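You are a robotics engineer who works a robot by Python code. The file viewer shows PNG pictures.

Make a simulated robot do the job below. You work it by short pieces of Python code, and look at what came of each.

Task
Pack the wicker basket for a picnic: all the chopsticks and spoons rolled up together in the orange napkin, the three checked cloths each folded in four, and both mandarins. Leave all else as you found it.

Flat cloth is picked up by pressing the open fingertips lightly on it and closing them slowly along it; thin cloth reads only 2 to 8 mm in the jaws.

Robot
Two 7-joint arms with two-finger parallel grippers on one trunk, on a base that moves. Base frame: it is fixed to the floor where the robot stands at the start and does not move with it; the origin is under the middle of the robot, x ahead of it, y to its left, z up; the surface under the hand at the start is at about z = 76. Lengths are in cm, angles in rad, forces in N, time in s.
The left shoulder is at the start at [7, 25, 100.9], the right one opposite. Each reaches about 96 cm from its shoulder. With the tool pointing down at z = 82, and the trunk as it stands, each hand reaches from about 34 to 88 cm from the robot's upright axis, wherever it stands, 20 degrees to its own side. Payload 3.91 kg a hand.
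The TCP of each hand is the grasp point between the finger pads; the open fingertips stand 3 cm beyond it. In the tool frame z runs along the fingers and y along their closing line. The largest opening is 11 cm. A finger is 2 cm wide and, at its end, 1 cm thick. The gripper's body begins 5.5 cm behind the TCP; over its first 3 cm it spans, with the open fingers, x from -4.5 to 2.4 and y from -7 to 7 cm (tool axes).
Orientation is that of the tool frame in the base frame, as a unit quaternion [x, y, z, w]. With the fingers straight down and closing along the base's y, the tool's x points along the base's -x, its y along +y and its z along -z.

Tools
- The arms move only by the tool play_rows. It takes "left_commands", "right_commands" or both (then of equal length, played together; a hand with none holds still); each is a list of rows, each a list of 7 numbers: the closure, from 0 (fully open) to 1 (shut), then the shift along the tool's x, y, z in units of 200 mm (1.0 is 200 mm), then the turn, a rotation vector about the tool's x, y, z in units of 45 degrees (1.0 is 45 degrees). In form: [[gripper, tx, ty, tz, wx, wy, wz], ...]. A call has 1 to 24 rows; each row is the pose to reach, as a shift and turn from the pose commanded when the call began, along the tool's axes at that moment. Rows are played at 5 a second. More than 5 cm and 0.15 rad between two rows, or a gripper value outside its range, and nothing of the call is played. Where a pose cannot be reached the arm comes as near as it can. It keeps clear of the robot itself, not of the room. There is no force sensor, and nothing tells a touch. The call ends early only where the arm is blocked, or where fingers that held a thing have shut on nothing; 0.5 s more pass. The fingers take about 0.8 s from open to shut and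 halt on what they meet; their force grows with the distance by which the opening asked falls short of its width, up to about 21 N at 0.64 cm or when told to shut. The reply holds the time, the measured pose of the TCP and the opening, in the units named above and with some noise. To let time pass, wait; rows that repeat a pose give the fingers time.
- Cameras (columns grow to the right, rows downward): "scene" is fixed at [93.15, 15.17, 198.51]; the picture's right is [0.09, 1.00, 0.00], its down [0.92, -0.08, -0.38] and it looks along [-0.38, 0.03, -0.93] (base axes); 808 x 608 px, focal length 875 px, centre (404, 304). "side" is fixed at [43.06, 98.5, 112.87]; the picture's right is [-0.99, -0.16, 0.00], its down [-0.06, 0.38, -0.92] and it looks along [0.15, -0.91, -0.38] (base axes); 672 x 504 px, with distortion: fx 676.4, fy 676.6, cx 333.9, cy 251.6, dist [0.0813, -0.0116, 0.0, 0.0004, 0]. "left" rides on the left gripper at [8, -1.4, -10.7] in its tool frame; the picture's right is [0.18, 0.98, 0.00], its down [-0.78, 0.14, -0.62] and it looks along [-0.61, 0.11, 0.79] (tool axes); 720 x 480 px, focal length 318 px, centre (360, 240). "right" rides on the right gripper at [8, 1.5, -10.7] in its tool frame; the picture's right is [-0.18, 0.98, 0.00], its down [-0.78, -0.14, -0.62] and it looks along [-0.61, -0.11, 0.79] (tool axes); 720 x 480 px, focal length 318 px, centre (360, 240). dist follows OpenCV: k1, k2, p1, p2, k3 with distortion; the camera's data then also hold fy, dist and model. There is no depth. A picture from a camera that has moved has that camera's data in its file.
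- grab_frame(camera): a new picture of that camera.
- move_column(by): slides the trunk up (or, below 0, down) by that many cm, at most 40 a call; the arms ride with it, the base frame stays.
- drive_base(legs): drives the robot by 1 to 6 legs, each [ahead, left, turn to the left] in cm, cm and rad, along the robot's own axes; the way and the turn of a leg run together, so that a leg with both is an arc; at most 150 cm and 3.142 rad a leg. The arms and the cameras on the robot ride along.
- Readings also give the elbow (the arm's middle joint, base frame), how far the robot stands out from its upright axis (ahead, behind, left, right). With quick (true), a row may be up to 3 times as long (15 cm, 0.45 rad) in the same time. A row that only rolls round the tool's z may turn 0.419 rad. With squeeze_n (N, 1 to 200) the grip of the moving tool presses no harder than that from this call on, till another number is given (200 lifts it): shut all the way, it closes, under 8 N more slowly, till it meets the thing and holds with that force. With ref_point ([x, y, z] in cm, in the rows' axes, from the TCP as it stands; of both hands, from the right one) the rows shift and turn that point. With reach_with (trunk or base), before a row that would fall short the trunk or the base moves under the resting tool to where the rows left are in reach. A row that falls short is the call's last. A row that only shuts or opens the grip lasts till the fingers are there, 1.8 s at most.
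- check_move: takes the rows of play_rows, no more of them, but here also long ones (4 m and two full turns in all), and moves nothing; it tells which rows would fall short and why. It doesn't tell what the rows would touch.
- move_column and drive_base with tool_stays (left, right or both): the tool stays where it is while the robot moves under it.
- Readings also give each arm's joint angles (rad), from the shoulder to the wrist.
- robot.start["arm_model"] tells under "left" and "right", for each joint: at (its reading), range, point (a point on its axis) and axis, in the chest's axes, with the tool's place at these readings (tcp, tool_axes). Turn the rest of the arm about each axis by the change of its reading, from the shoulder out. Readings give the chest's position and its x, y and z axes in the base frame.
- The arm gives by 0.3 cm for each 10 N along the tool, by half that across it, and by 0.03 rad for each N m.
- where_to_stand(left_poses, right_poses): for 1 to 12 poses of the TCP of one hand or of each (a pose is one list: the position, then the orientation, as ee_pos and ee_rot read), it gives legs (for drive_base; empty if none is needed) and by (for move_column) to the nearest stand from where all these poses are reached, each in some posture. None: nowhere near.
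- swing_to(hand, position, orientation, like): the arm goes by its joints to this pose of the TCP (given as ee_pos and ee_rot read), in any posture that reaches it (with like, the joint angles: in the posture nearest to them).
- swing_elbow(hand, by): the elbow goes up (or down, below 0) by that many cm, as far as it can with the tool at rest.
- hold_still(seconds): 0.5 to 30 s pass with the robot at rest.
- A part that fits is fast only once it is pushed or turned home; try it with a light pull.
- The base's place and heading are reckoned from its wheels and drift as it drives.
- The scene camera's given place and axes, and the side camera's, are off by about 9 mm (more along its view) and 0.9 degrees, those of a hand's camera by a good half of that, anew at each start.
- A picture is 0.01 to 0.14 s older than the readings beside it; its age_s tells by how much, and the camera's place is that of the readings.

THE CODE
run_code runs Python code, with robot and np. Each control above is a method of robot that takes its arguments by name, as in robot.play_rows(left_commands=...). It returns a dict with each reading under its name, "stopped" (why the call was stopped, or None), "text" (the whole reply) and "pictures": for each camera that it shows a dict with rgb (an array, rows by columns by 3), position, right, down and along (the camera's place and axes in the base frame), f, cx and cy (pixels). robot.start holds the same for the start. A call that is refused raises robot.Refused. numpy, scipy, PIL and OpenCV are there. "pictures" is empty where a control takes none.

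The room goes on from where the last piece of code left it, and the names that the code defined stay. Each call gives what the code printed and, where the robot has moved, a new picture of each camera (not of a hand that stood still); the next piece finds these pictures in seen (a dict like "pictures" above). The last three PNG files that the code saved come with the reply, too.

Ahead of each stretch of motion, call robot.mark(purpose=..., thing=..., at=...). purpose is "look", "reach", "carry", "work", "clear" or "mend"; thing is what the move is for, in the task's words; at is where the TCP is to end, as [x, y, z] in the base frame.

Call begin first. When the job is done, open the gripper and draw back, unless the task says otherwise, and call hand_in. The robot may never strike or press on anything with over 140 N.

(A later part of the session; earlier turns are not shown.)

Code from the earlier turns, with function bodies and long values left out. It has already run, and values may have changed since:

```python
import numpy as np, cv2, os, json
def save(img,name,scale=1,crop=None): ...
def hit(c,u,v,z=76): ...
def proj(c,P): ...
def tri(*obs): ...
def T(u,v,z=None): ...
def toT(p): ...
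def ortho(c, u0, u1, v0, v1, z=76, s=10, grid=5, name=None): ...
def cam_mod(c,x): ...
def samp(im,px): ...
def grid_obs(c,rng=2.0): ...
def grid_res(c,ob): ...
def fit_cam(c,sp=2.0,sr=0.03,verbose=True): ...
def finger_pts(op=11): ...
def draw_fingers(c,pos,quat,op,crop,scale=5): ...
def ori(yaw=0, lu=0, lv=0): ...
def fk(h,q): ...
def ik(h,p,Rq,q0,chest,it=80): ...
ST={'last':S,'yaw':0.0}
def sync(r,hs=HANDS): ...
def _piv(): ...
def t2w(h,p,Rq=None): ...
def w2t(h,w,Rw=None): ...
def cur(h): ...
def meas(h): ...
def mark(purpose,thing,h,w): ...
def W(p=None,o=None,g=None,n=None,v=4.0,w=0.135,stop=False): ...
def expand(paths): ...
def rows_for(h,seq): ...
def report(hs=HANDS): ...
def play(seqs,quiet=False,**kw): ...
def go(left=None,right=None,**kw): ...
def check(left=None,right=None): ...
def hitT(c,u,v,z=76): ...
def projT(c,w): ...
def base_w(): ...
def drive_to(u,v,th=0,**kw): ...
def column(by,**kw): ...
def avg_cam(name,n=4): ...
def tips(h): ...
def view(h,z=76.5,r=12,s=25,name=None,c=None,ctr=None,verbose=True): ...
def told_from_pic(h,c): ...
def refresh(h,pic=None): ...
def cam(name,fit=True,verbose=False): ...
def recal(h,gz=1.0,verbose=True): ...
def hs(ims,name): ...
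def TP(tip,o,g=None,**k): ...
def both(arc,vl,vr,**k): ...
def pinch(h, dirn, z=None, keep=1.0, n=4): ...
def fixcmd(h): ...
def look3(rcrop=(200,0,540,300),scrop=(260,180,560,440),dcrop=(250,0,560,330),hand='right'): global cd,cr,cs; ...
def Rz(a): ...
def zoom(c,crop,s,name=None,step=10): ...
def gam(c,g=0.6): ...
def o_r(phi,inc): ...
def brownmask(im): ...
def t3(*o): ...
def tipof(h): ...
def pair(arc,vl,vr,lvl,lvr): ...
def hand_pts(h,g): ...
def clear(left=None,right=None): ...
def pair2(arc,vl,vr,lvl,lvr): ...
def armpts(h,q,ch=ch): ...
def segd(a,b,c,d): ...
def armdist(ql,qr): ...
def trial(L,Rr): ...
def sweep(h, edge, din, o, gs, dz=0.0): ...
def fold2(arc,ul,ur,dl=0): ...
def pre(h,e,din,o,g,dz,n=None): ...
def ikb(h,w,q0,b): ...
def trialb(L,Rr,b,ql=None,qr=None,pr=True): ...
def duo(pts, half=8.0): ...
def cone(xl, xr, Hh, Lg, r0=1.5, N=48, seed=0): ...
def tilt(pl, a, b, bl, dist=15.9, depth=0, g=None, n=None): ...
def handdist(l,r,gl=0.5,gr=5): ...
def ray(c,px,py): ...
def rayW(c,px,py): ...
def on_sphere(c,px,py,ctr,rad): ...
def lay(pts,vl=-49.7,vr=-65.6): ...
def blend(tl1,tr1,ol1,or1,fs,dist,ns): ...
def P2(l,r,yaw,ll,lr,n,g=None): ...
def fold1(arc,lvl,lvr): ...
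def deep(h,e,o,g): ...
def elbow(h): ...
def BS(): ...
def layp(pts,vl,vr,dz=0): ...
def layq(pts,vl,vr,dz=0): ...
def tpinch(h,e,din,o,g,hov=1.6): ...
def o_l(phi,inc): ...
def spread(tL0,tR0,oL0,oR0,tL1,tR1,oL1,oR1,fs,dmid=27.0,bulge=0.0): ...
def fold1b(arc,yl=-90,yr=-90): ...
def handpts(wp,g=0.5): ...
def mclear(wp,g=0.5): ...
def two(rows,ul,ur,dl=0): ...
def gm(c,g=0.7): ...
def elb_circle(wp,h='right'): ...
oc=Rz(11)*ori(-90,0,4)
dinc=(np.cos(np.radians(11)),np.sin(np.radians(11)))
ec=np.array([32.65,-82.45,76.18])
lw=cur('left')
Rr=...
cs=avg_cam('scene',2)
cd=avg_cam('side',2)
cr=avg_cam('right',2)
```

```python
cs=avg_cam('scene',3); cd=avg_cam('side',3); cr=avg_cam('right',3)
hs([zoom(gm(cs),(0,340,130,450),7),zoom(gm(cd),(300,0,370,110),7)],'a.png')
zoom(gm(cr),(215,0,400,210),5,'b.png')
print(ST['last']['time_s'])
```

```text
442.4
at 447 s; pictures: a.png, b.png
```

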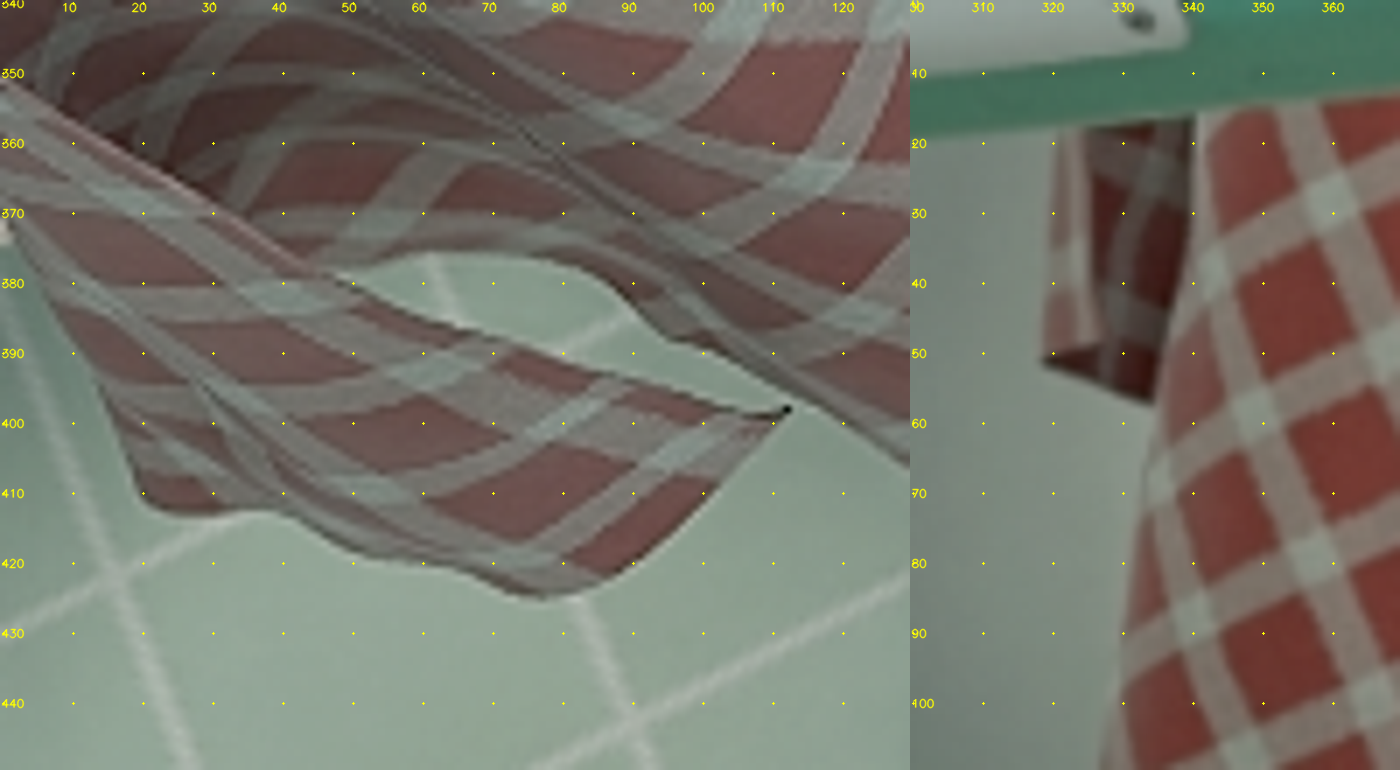

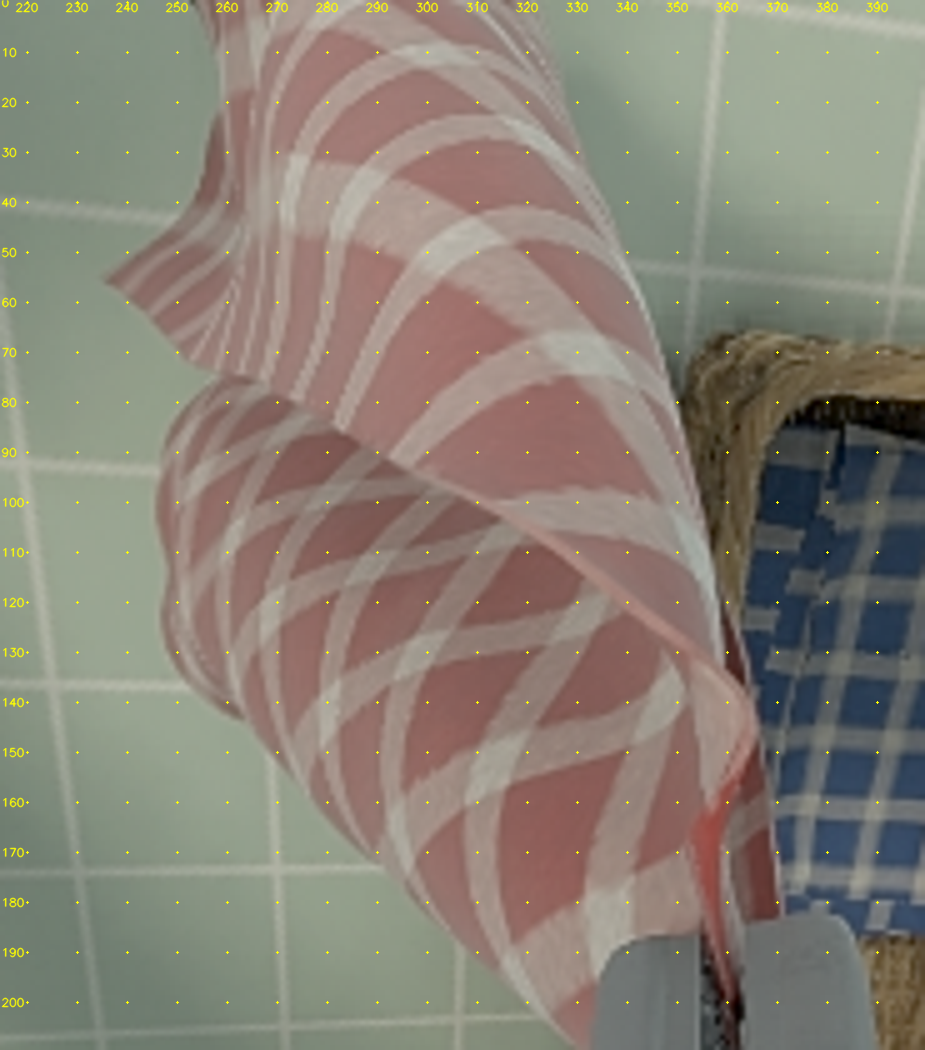

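```python
cs=avg_cam('scene',3); cd=avg_cam('side',3); cr=avg_cam('right',3)
print('C4',t3((cs,112.5,398),(cd,327,48.5)))
print('flap far',t3((cs,82,424),(cd,318.5,51)))
print('C2',t3((cr,235.5,55.5),(cd,396,125)))
hs([zoom(gm(cs),(0,240,240,460),4,step=20),zoom(gm(cd),(290,0,420,220),4,step=20)],'a.png')
cl=avg_cam('left',2); save(gm(cl)['rgb'],'b.png',2)
```

```text
C4 (array([ 51.17, -40.66, 102.47]), [0.14, 0.14])
flap far (array([ 51.71, -44.96, 101.59]), [0.06, 0.06])
C2 (array([ 39.08, -41.61,  89.09]), [0.95, 0.95])
at 450 s; pictures: a.png, b.png
```

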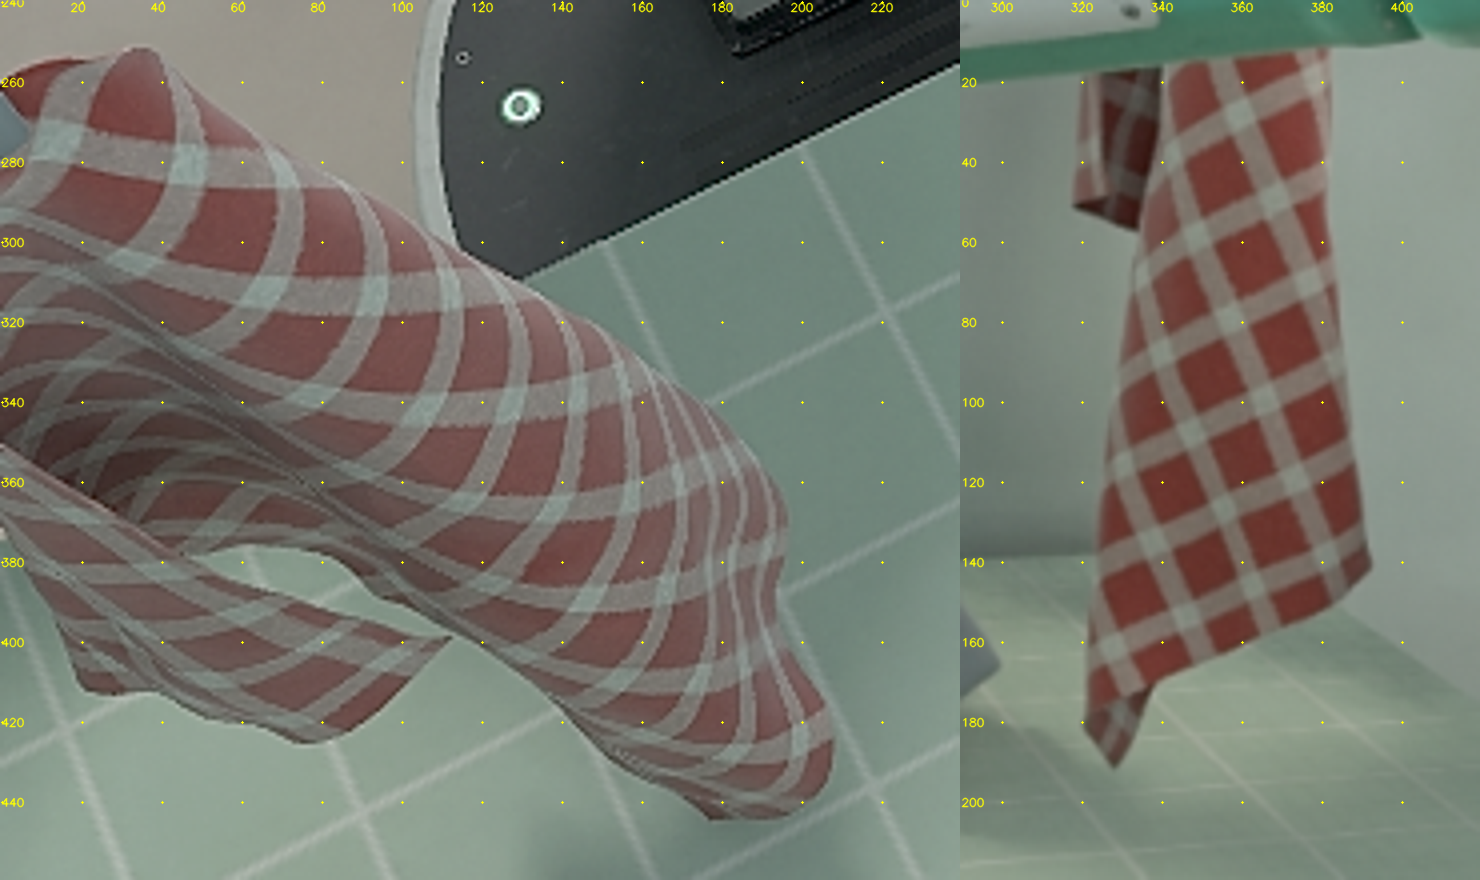

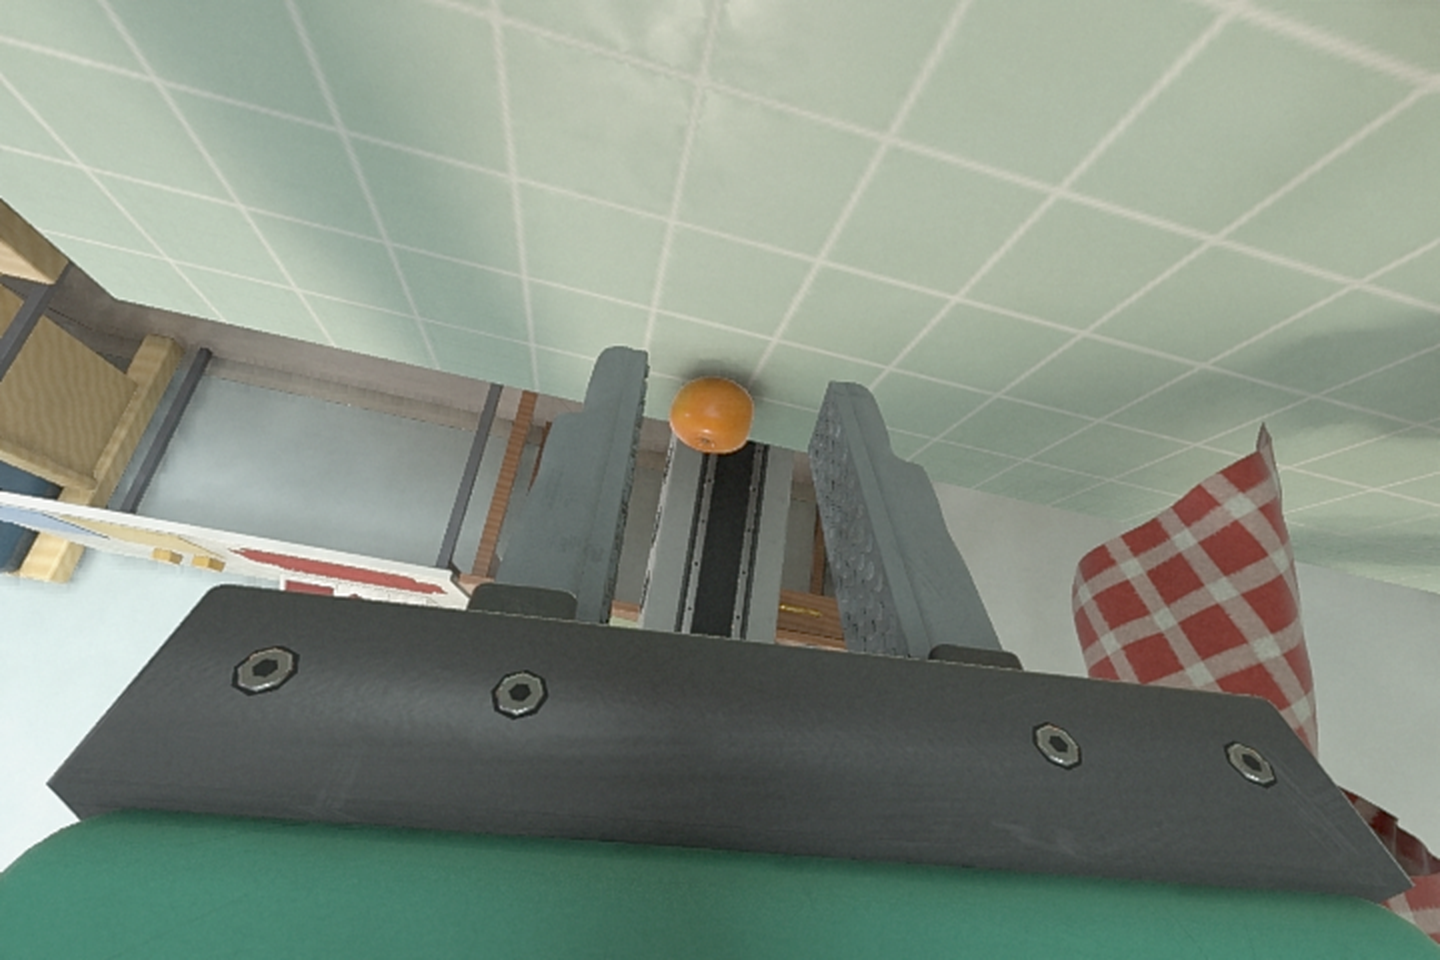

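```python
cs=avg_cam('scene',3); cd=avg_cam('side',3); cl=avg_cam('left',2)
hs([zoom(gm(cs),(20,260,220,460),5,step=10),zoom(gm(cd),(305,0,405,200),5,step=10)],'a.png')
zoom(gm(cl),(520,200,720,480),4,'b.png')
```

```text
at 450 s; pictures: a.png, b.png
```

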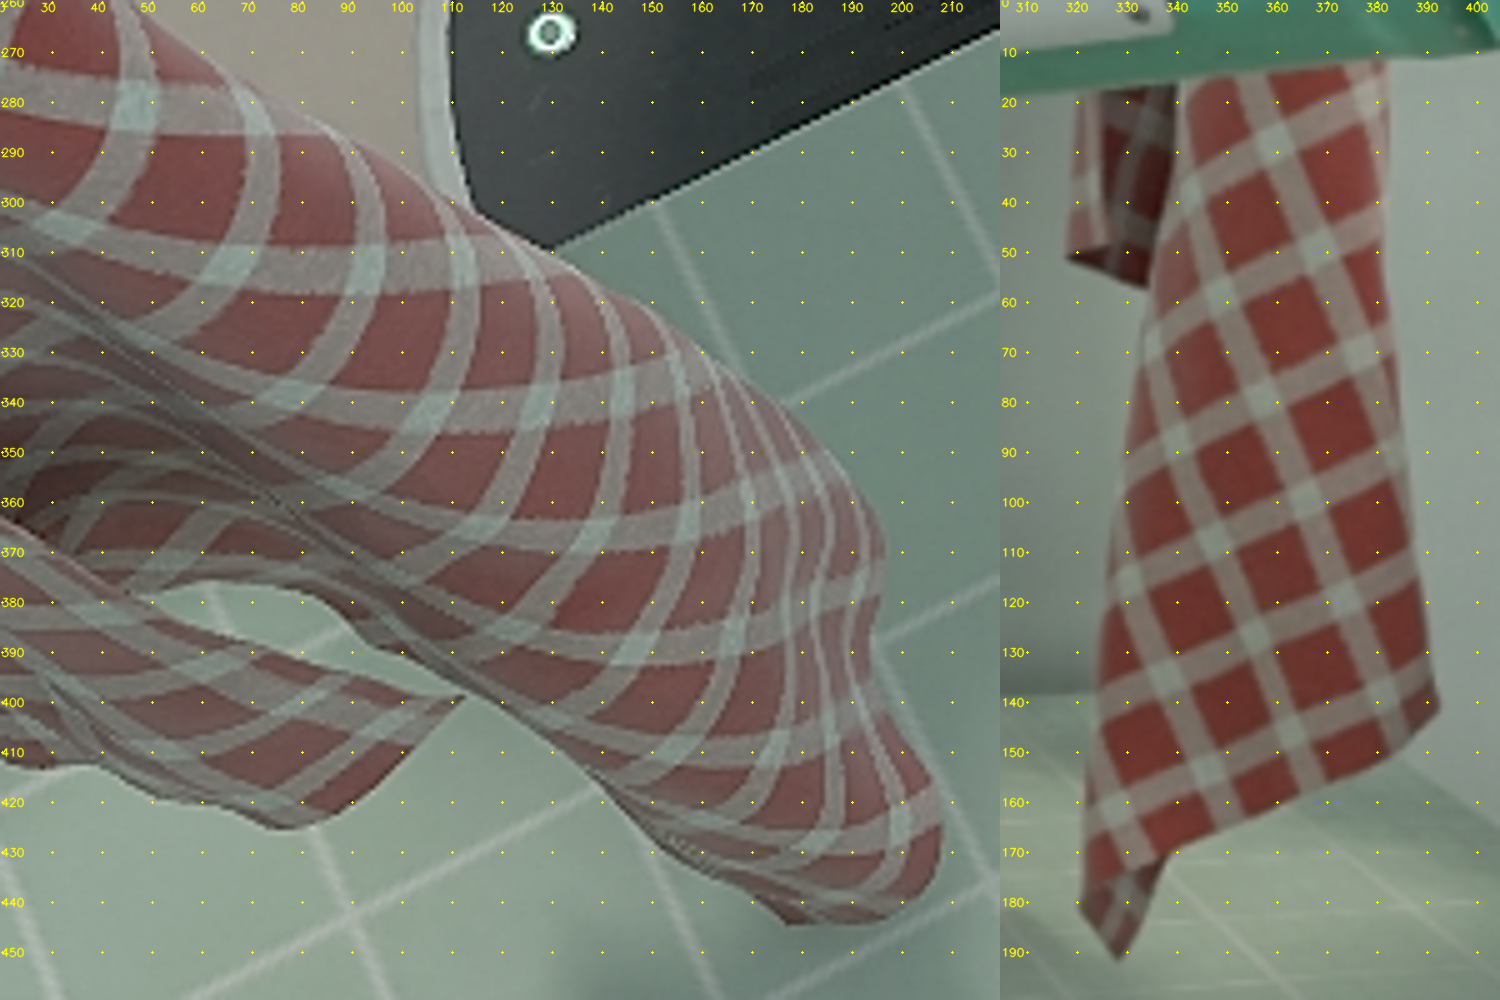

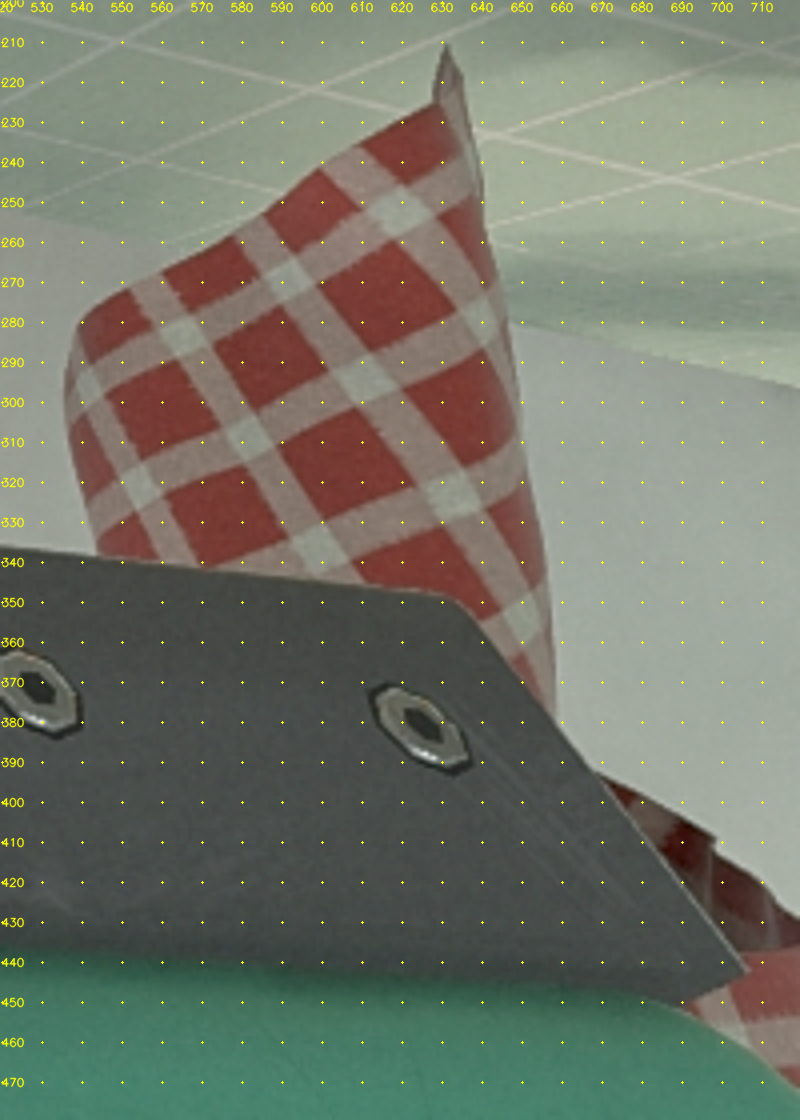

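```python
pairs=[((200,424),(328,161)),((191,400),(346,153)),((191,376),(364,144)),((183,405),(338,133)),((183,379),(356,125)),((177,384),(348,106)),((165,389),(339,87)),((170,361),(356,78)),((157,365),(348,58)),((134,366),(342,37)),((143,338),(359,27)),((178,357),(363,98))]
for a,b in pairs: print(a,b,t3((cs,*a),(cd,*b)))
print('C4',t3((cs,112.5,398.5),(cd,326.5,48.5),(cl,691,450)))
print('C3',t3((cs,177,444),(cd,328,192),(cl,631,210.5)))
```

```text
(200, 424) (328, 161) (array([ 52.6 , -34.78,  84.94]), [0.01, 0.01])
(191, 400) (346, 153) (array([ 49.54, -34.36,  86.26]), [0.04, 0.04])
(191, 376) (364, 144) (array([ 47.04, -32.84,  87.95]), [0.09, 0.09])
(183, 405) (338, 133) (array([ 50.8 , -35.24,  89.49]), [0.02, 0.02])
(183, 379) (356, 125) (array([ 48.19, -33.68,  91.  ]), [0.04, 0.04])
(177, 384) (348, 106) (array([ 49.54, -34.33,  94.  ]), [0.15, 0.15])
(165, 389) (339, 87) (array([ 50.67, -35.6 ,  96.91]), [0.06, 0.06])
(170, 361) (356, 78) (array([ 48.44, -33.49,  98.56]), [0.04, 0.04])
(157, 365) (348, 58) (array([ 49.44, -34.76, 101.51]), [0.02, 0.02])
(134, 366) (342, 37) (array([ 49.76, -36.77, 104.57]), [0.12, 0.12])
(143, 338) (359, 27) (array([ 47.81, -34.38, 106.17]), [0.02, 0.02])
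(178, 357) (363, 98) (array([ 47.29, -32.71,  95.55]), [0.1, 0.1])
C4 (array([ 51.48, -40.67, 102.89]), [0.22, 0.47, 0.5])
C3 (array([ 51.26, -39.38,  78.02]), [0.04, 0.04, 0.04])
at 450 s; pictures: none, as the robot has not moved
```

```python
Rr=[TP([47.5,-37,126],ori(-73,-14,0),n=2),TP([50,-29,118.5],ori(-74,-10,0),n=5),TP([52.5,-21,112.5],ori(-75,-6,0),n=5),TP([53.3,-18,111],ori(-75,-5,0),n=3)]
L=[TP([65,-4,93],o_l(192,56),4.0,n=2),TP([62,-4.5,93],o_l(222,52),4.0,n=5),TP([59.5,-5.5,93],o_l(250,47),4.0,n=5),TP([58.5,-6.5,93],o_l(260,45),4.0,n=3)]
trialb(L,Rr,BS()); print([round(float(handdist(l,r_,4,1)),1) for l,r_ in zip(L,Rr)])
check(L,Rr)
```

```text
[67. -4. 95.] eL 0.0 eR 0.0 d 53.3 q2,q4 L [0.37 1.05] R [0.78 1.91] elb [ 47.  20. 113.] [ 29. -70. 136.]
   [63. -3. 95.] eL 0.0 eR 0.0 d 43.7 q2,q4 L [0.58 1.33] R [0.61 1.91] elb [ 43.  28. 109.] [ 34. -64. 136.]
   [60. -4. 95.] eL 0.0 eR 0.0 d 32.8 q2,q4 L [0.74 1.63] R [0.4 1.8] elb [ 38.  33. 103.] [ 40. -57. 135.]
   [59. -4. 95.] eL 0.0 eR 0.0 d 28.8 q2,q4 L [0.78 1.75] R [0.33 1.74] elb [ 36.  34. 101.] [ 41. -54. 135.]
[40.6, 31.0, 20.6, 16.2]
15 rows: every row is in reach
at 450 s; pictures: scene, side
```

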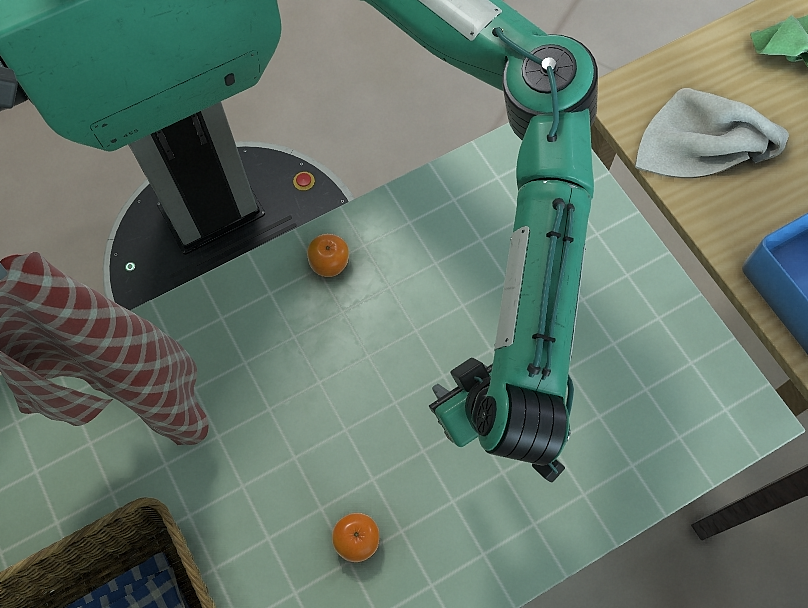

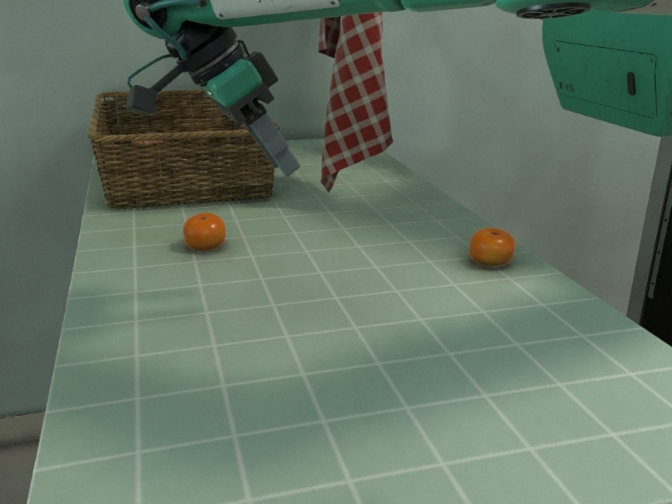

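```python
mark('carry','red checked cloth','right',Rr[-1]['p'])
r=go(L,Rr); print(elbow('right'))
cl=recal('left'); cr=recal('right'); print(tipof('left'),tipof('right'))
```

```text
t 453.9 rows 15
left at [59.06 -4.4  95.05] err [ 0.19  0.01 -0.07] rot err 0.004 open 3.93 q [ 1.62  0.84 -1.74  1.76  2.27 -0.97 -1.11]
right at [ 53.19 -17.87 113.83] err [ 0.15  0.13 -0.16] rot err 0.005 open 0.26 q [ 2.13  0.35 -1.72  1.77  2.   -1.5   2.69]
[ 42.38 -54.09 133.91]
n 169 med 0.05 dpos(T) [-0.02  0.16 -0.18] drot deg [ 0.    0.51 -0.53]
left tcp by grid [58.93 -4.28 94.91] minus believed [-0.15  0.17 -0.18]
n 289 med 0.03 dpos(T) [ 0.19  0.32 -0.42] drot deg [ 0.43 -0.33  0.03]
right tcp by grid [ 53.39 -17.56 113.4 ] minus believed [ 0.26  0.41 -0.48]
[58.35 -6.33 92.82] [ 53.56 -17.59 110.52]
at 454 s; pictures: scene, right, left, side
```

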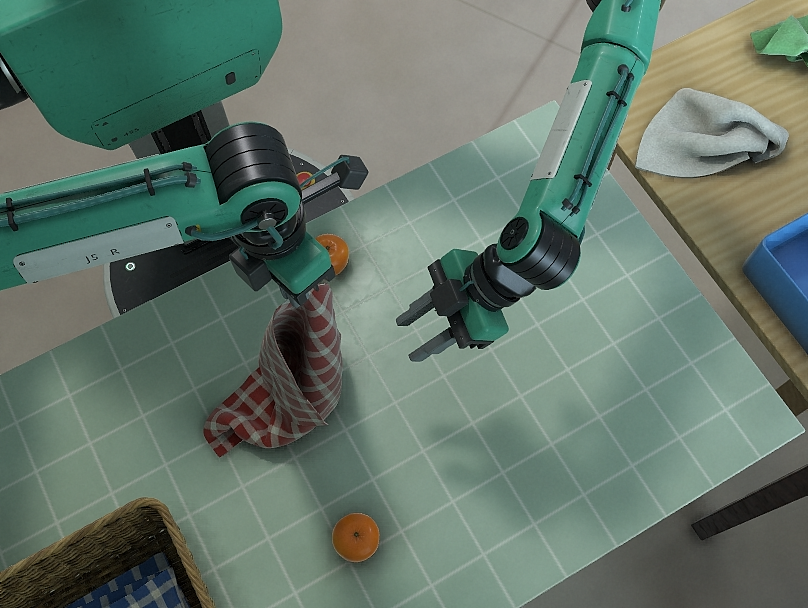

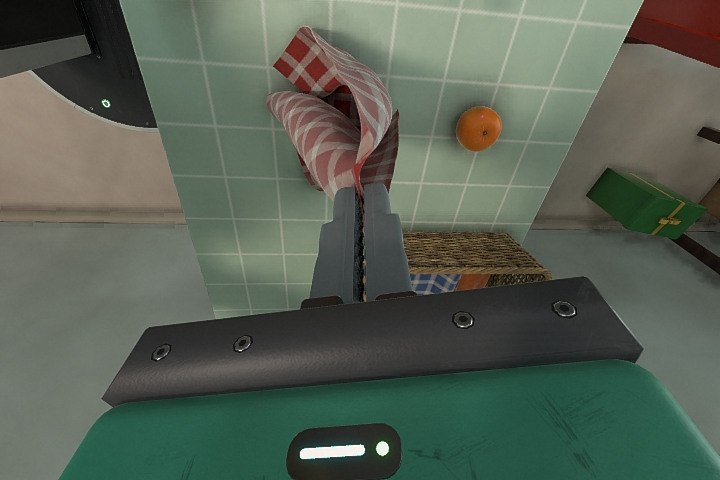

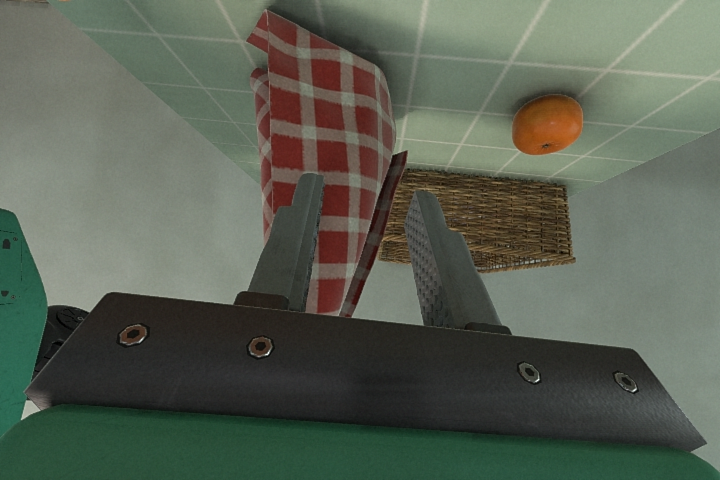

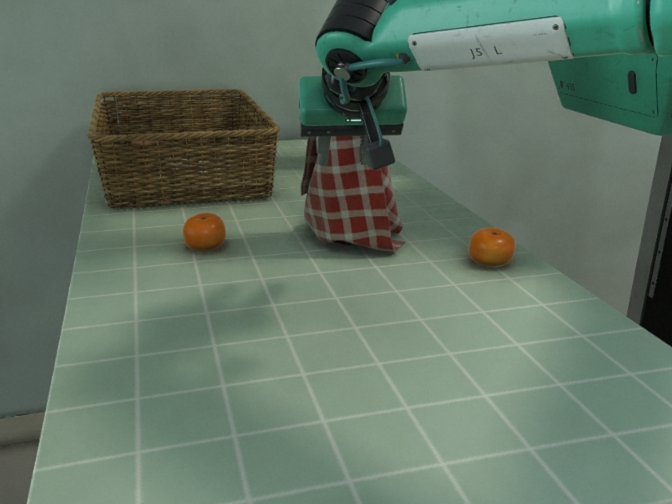

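```python
cs=avg_cam('scene',3); cd=avg_cam('side',3); cl=avg_cam('left',2)
hs([zoom(gm(cs),(170,290,390,490),4,step=20),zoom(gm(cd),(250,60,420,260),4,step=20)],'a.png')
save(gm(cl)['rgb'],'b.png',2)
```

```text
at 454 s; pictures: a.png, b.png
```

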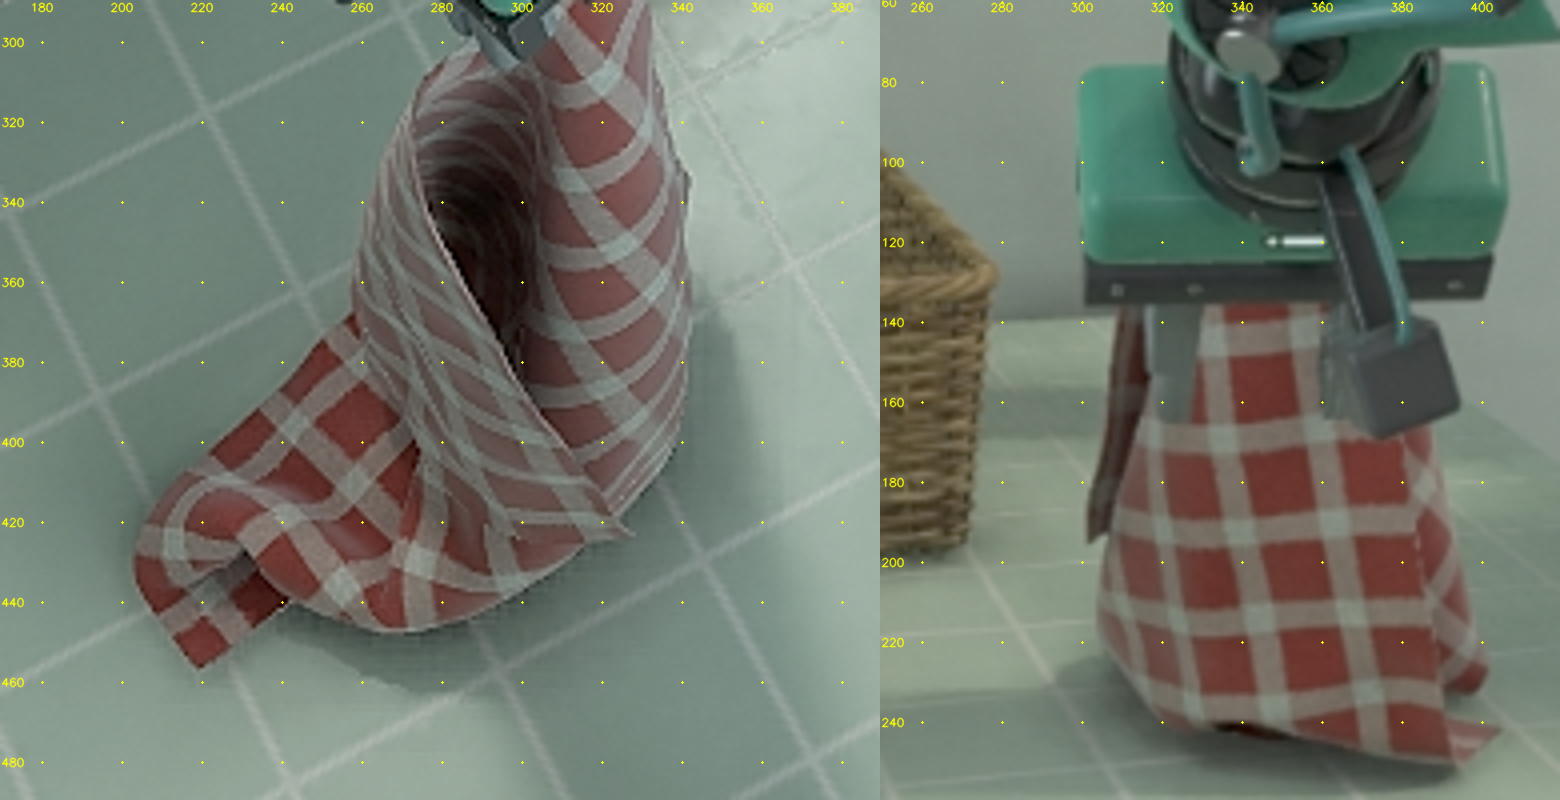

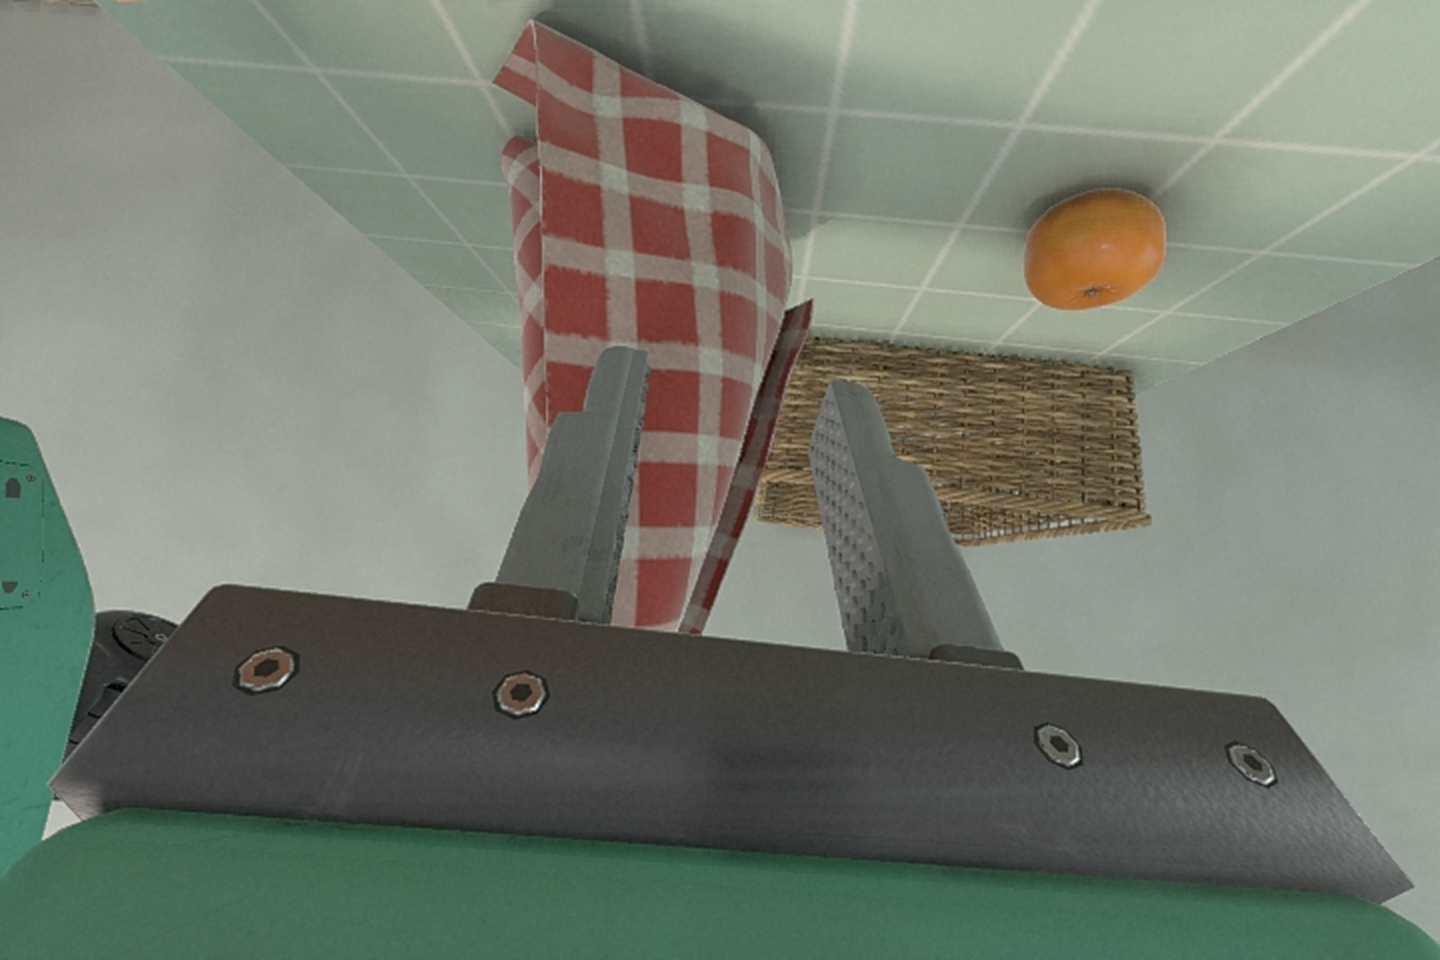

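```python
cr=avg_cam('right',3)
print('C4',t3((cs,328,423),(cd,301.5,195.5),(cl,406.5,149),(cr,398.5,109)))
hs([zoom(gm(cs),(270,370,350,450),10,step=5),zoom(gm(cl),(350,90,430,210),7,step=10)],'a.png')
hs([zoom(gm(cr),(345,60,425,190),7,step=10),zoom(gm(cd),(290,130,350,250),7,step=10)],'b.png')
```

```text
C4 (array([ 60.71, -19.93,  84.  ]), [0.06, 0.05, 0.07, 0.16])
at 454 s; pictures: a.png, b.png
```

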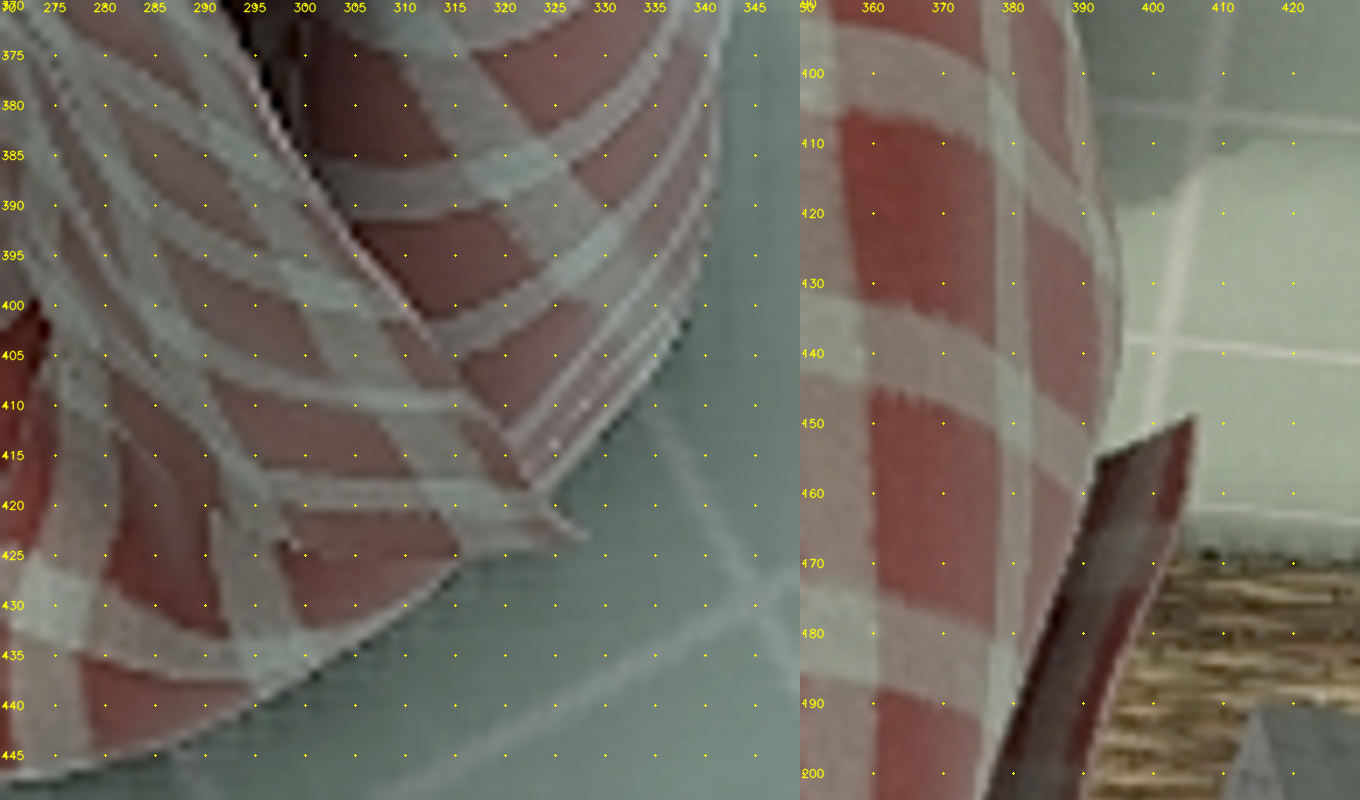

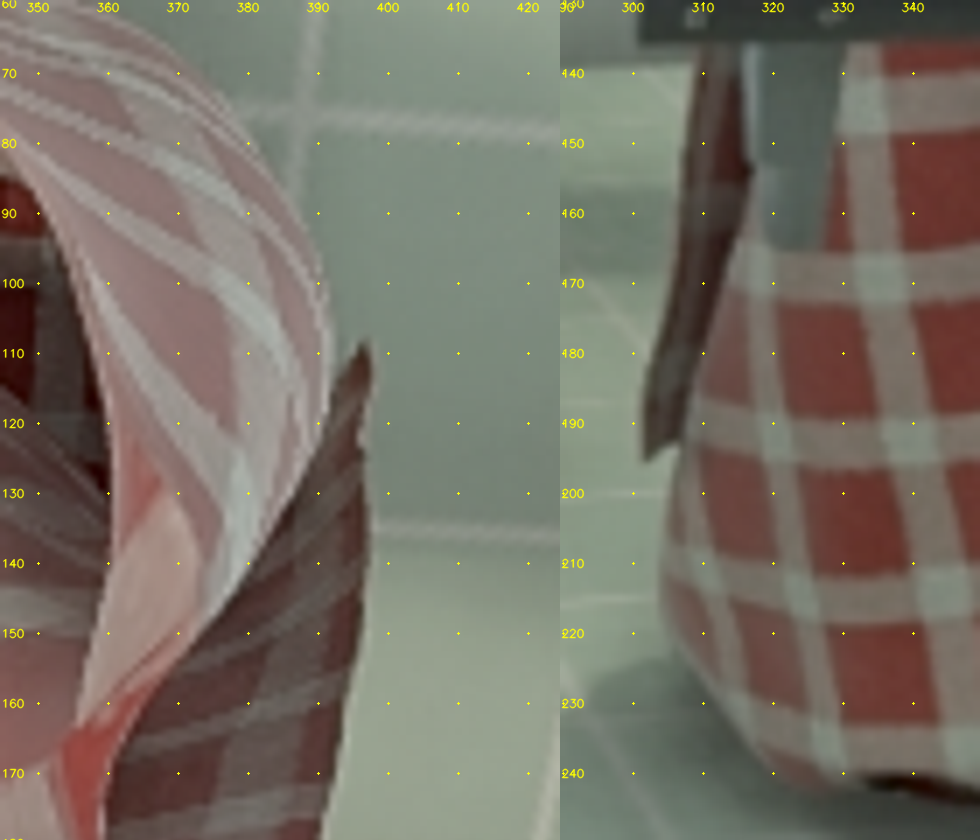

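```python
print('flap x1',t3((cs,313.5,418.5),(cd,305.5,182),(cl,396,167)))
print('flap x2',t3((cs,308.5,408.5),(cd,310.5,159),(cl,385,195)))
print('flap edge',t3((cs,316,425),(cd,306,193.5),(cl,397,153)), t3((cs,299,423),(cl,392,156)))
print('short edge',t3((cs,323,419.5),(cd,303,181),(cl,403,166)),t3((cs,316,410),(cd,307,158),(cl,392,194)))
for a,b,c in [((329,395),(318.5,168.5),(379.5,186)),((334,401),(320.5,192),(380,149)),((325,410),(309,190),(390,156)),((321,387),(322,146),(376,222)),((328,409),(312,214),(390,122))]:
    print(a,t3((cd,*b),(cl,*c)),t3((cs,*a),(cl,*c)))
```

```text
flap x1 (array([ 59.73, -21.31,  85.43]), [0.18, 0.15, 0.28])
flap x2 (array([ 59.02, -21.35,  88.55]), [0.09, 0.44, 0.49])
flap edge (array([ 59.84, -21.38,  83.76]), [0.18, 0.21, 0.03]) (array([ 59.02, -23.22,  83.49]), [0.43, 0.43])
short edge (array([ 60.42, -20.27,  85.77]), [0.06, 0.3, 0.33]) (array([ 59.7 , -20.6 ,  88.75]), [0.06, 0.6, 0.62])
(329, 395) (array([ 58.69, -17.56,  88.5 ]), [0.05, 0.05]) (array([ 58.62, -18.23,  88.25]), [0.05, 0.05])
(334, 401) (array([ 58.3 , -18.06,  84.96]), [0.05, 0.05]) (array([ 58.49, -17.86,  85.04]), [0.16, 0.16])
(325, 410) (array([ 59.26, -20.91,  84.39]), [0.05, 0.05]) (array([ 59.2 , -19.46,  84.97]), [0.05, 0.05])
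(321, 387) (array([ 58.78, -15.45,  92.09]), [0.16, 0.16]) (array([ 58.42, -18.81,  91.37]), [0.33, 0.33])
(328, 409) (array([ 58.78, -21.37,  80.57]), [0.1, 0.1]) (array([ 58.65, -18.88,  82.09]), [0.25, 0.25])
at 454 s; pictures: none, as the robot has not moved
```

```python
og3=o_l(242,45); zt=og3.apply([0,0,1.]); yt=np.array([0.883,-0.469,0])
F=np.array([59.3,-22.1,84.85]); G=F+0.65*yt
L=[TP([62.5,-12.5,92.5],o_l(250,45),3.4,n=3),TP(G-5.0*zt,og3,3.0,n=3)]
rr=cur('right'); trialb(L,[W(rr[0],rr[1])]*2,BS()); print([round(float(handdist(l,W(rr[0],rr[1]),4,1)),1) for l in L+[TP(G,og3)]]); clear(L+[TP(G,og3)])
mark('reach','red checked cloth','left',TP(G,og3)['p'])
r=go(L)
cl=recal('left'); cs=avg_cam('scene',3); cd=avg_cam('side',3); cl=avg_cam('left',2); cr=avg_cam('right',2)
hs([zoom(gm(cs),(280,350,400,470),6,step=10),zoom(gm(cd),(250,130,370,250),6,step=10)],'a.png')
save(gm(cl)['rgb'],'b.png',2)
```

```text
[ 63. -11.  95.] eL 0.0 eR 0.0 d 26.6 q2,q4 L [0.56 1.49] R [0.32 1.74] elb [ 42.  28. 102.] [ 42. -53. 135.]
   [ 63. -17.  91.] eL 0.0 eR 0.0 d 26.0 q2,q4 L [0.39 1.38] R [0.32 1.74] elb [44. 21. 99.] [ 42. -53. 135.]
[13.3, 13.0, 12.5]
left tips over table 8.1 body 11.5 mandarin 9.7 basket 19.4
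t 456.2 rows 6
left at [ 62.63 -17.44  90.41] err [ 0.1  -0.03 -0.09] rot err 0.006 open 2.9 q [ 1.52  0.43 -1.71  1.4   2.33 -1.12 -1.36]
n 94 med 0.07 dpos(T) [ 0.09 -0.26 -0.08] drot deg [ 0.21  0.46 -0.54]
left tcp by grid [ 62.6  -17.74  90.38] minus believed [-0.04 -0.21 -0.09]
at 457 s; pictures: scene, left, side, a.png, b.png
```

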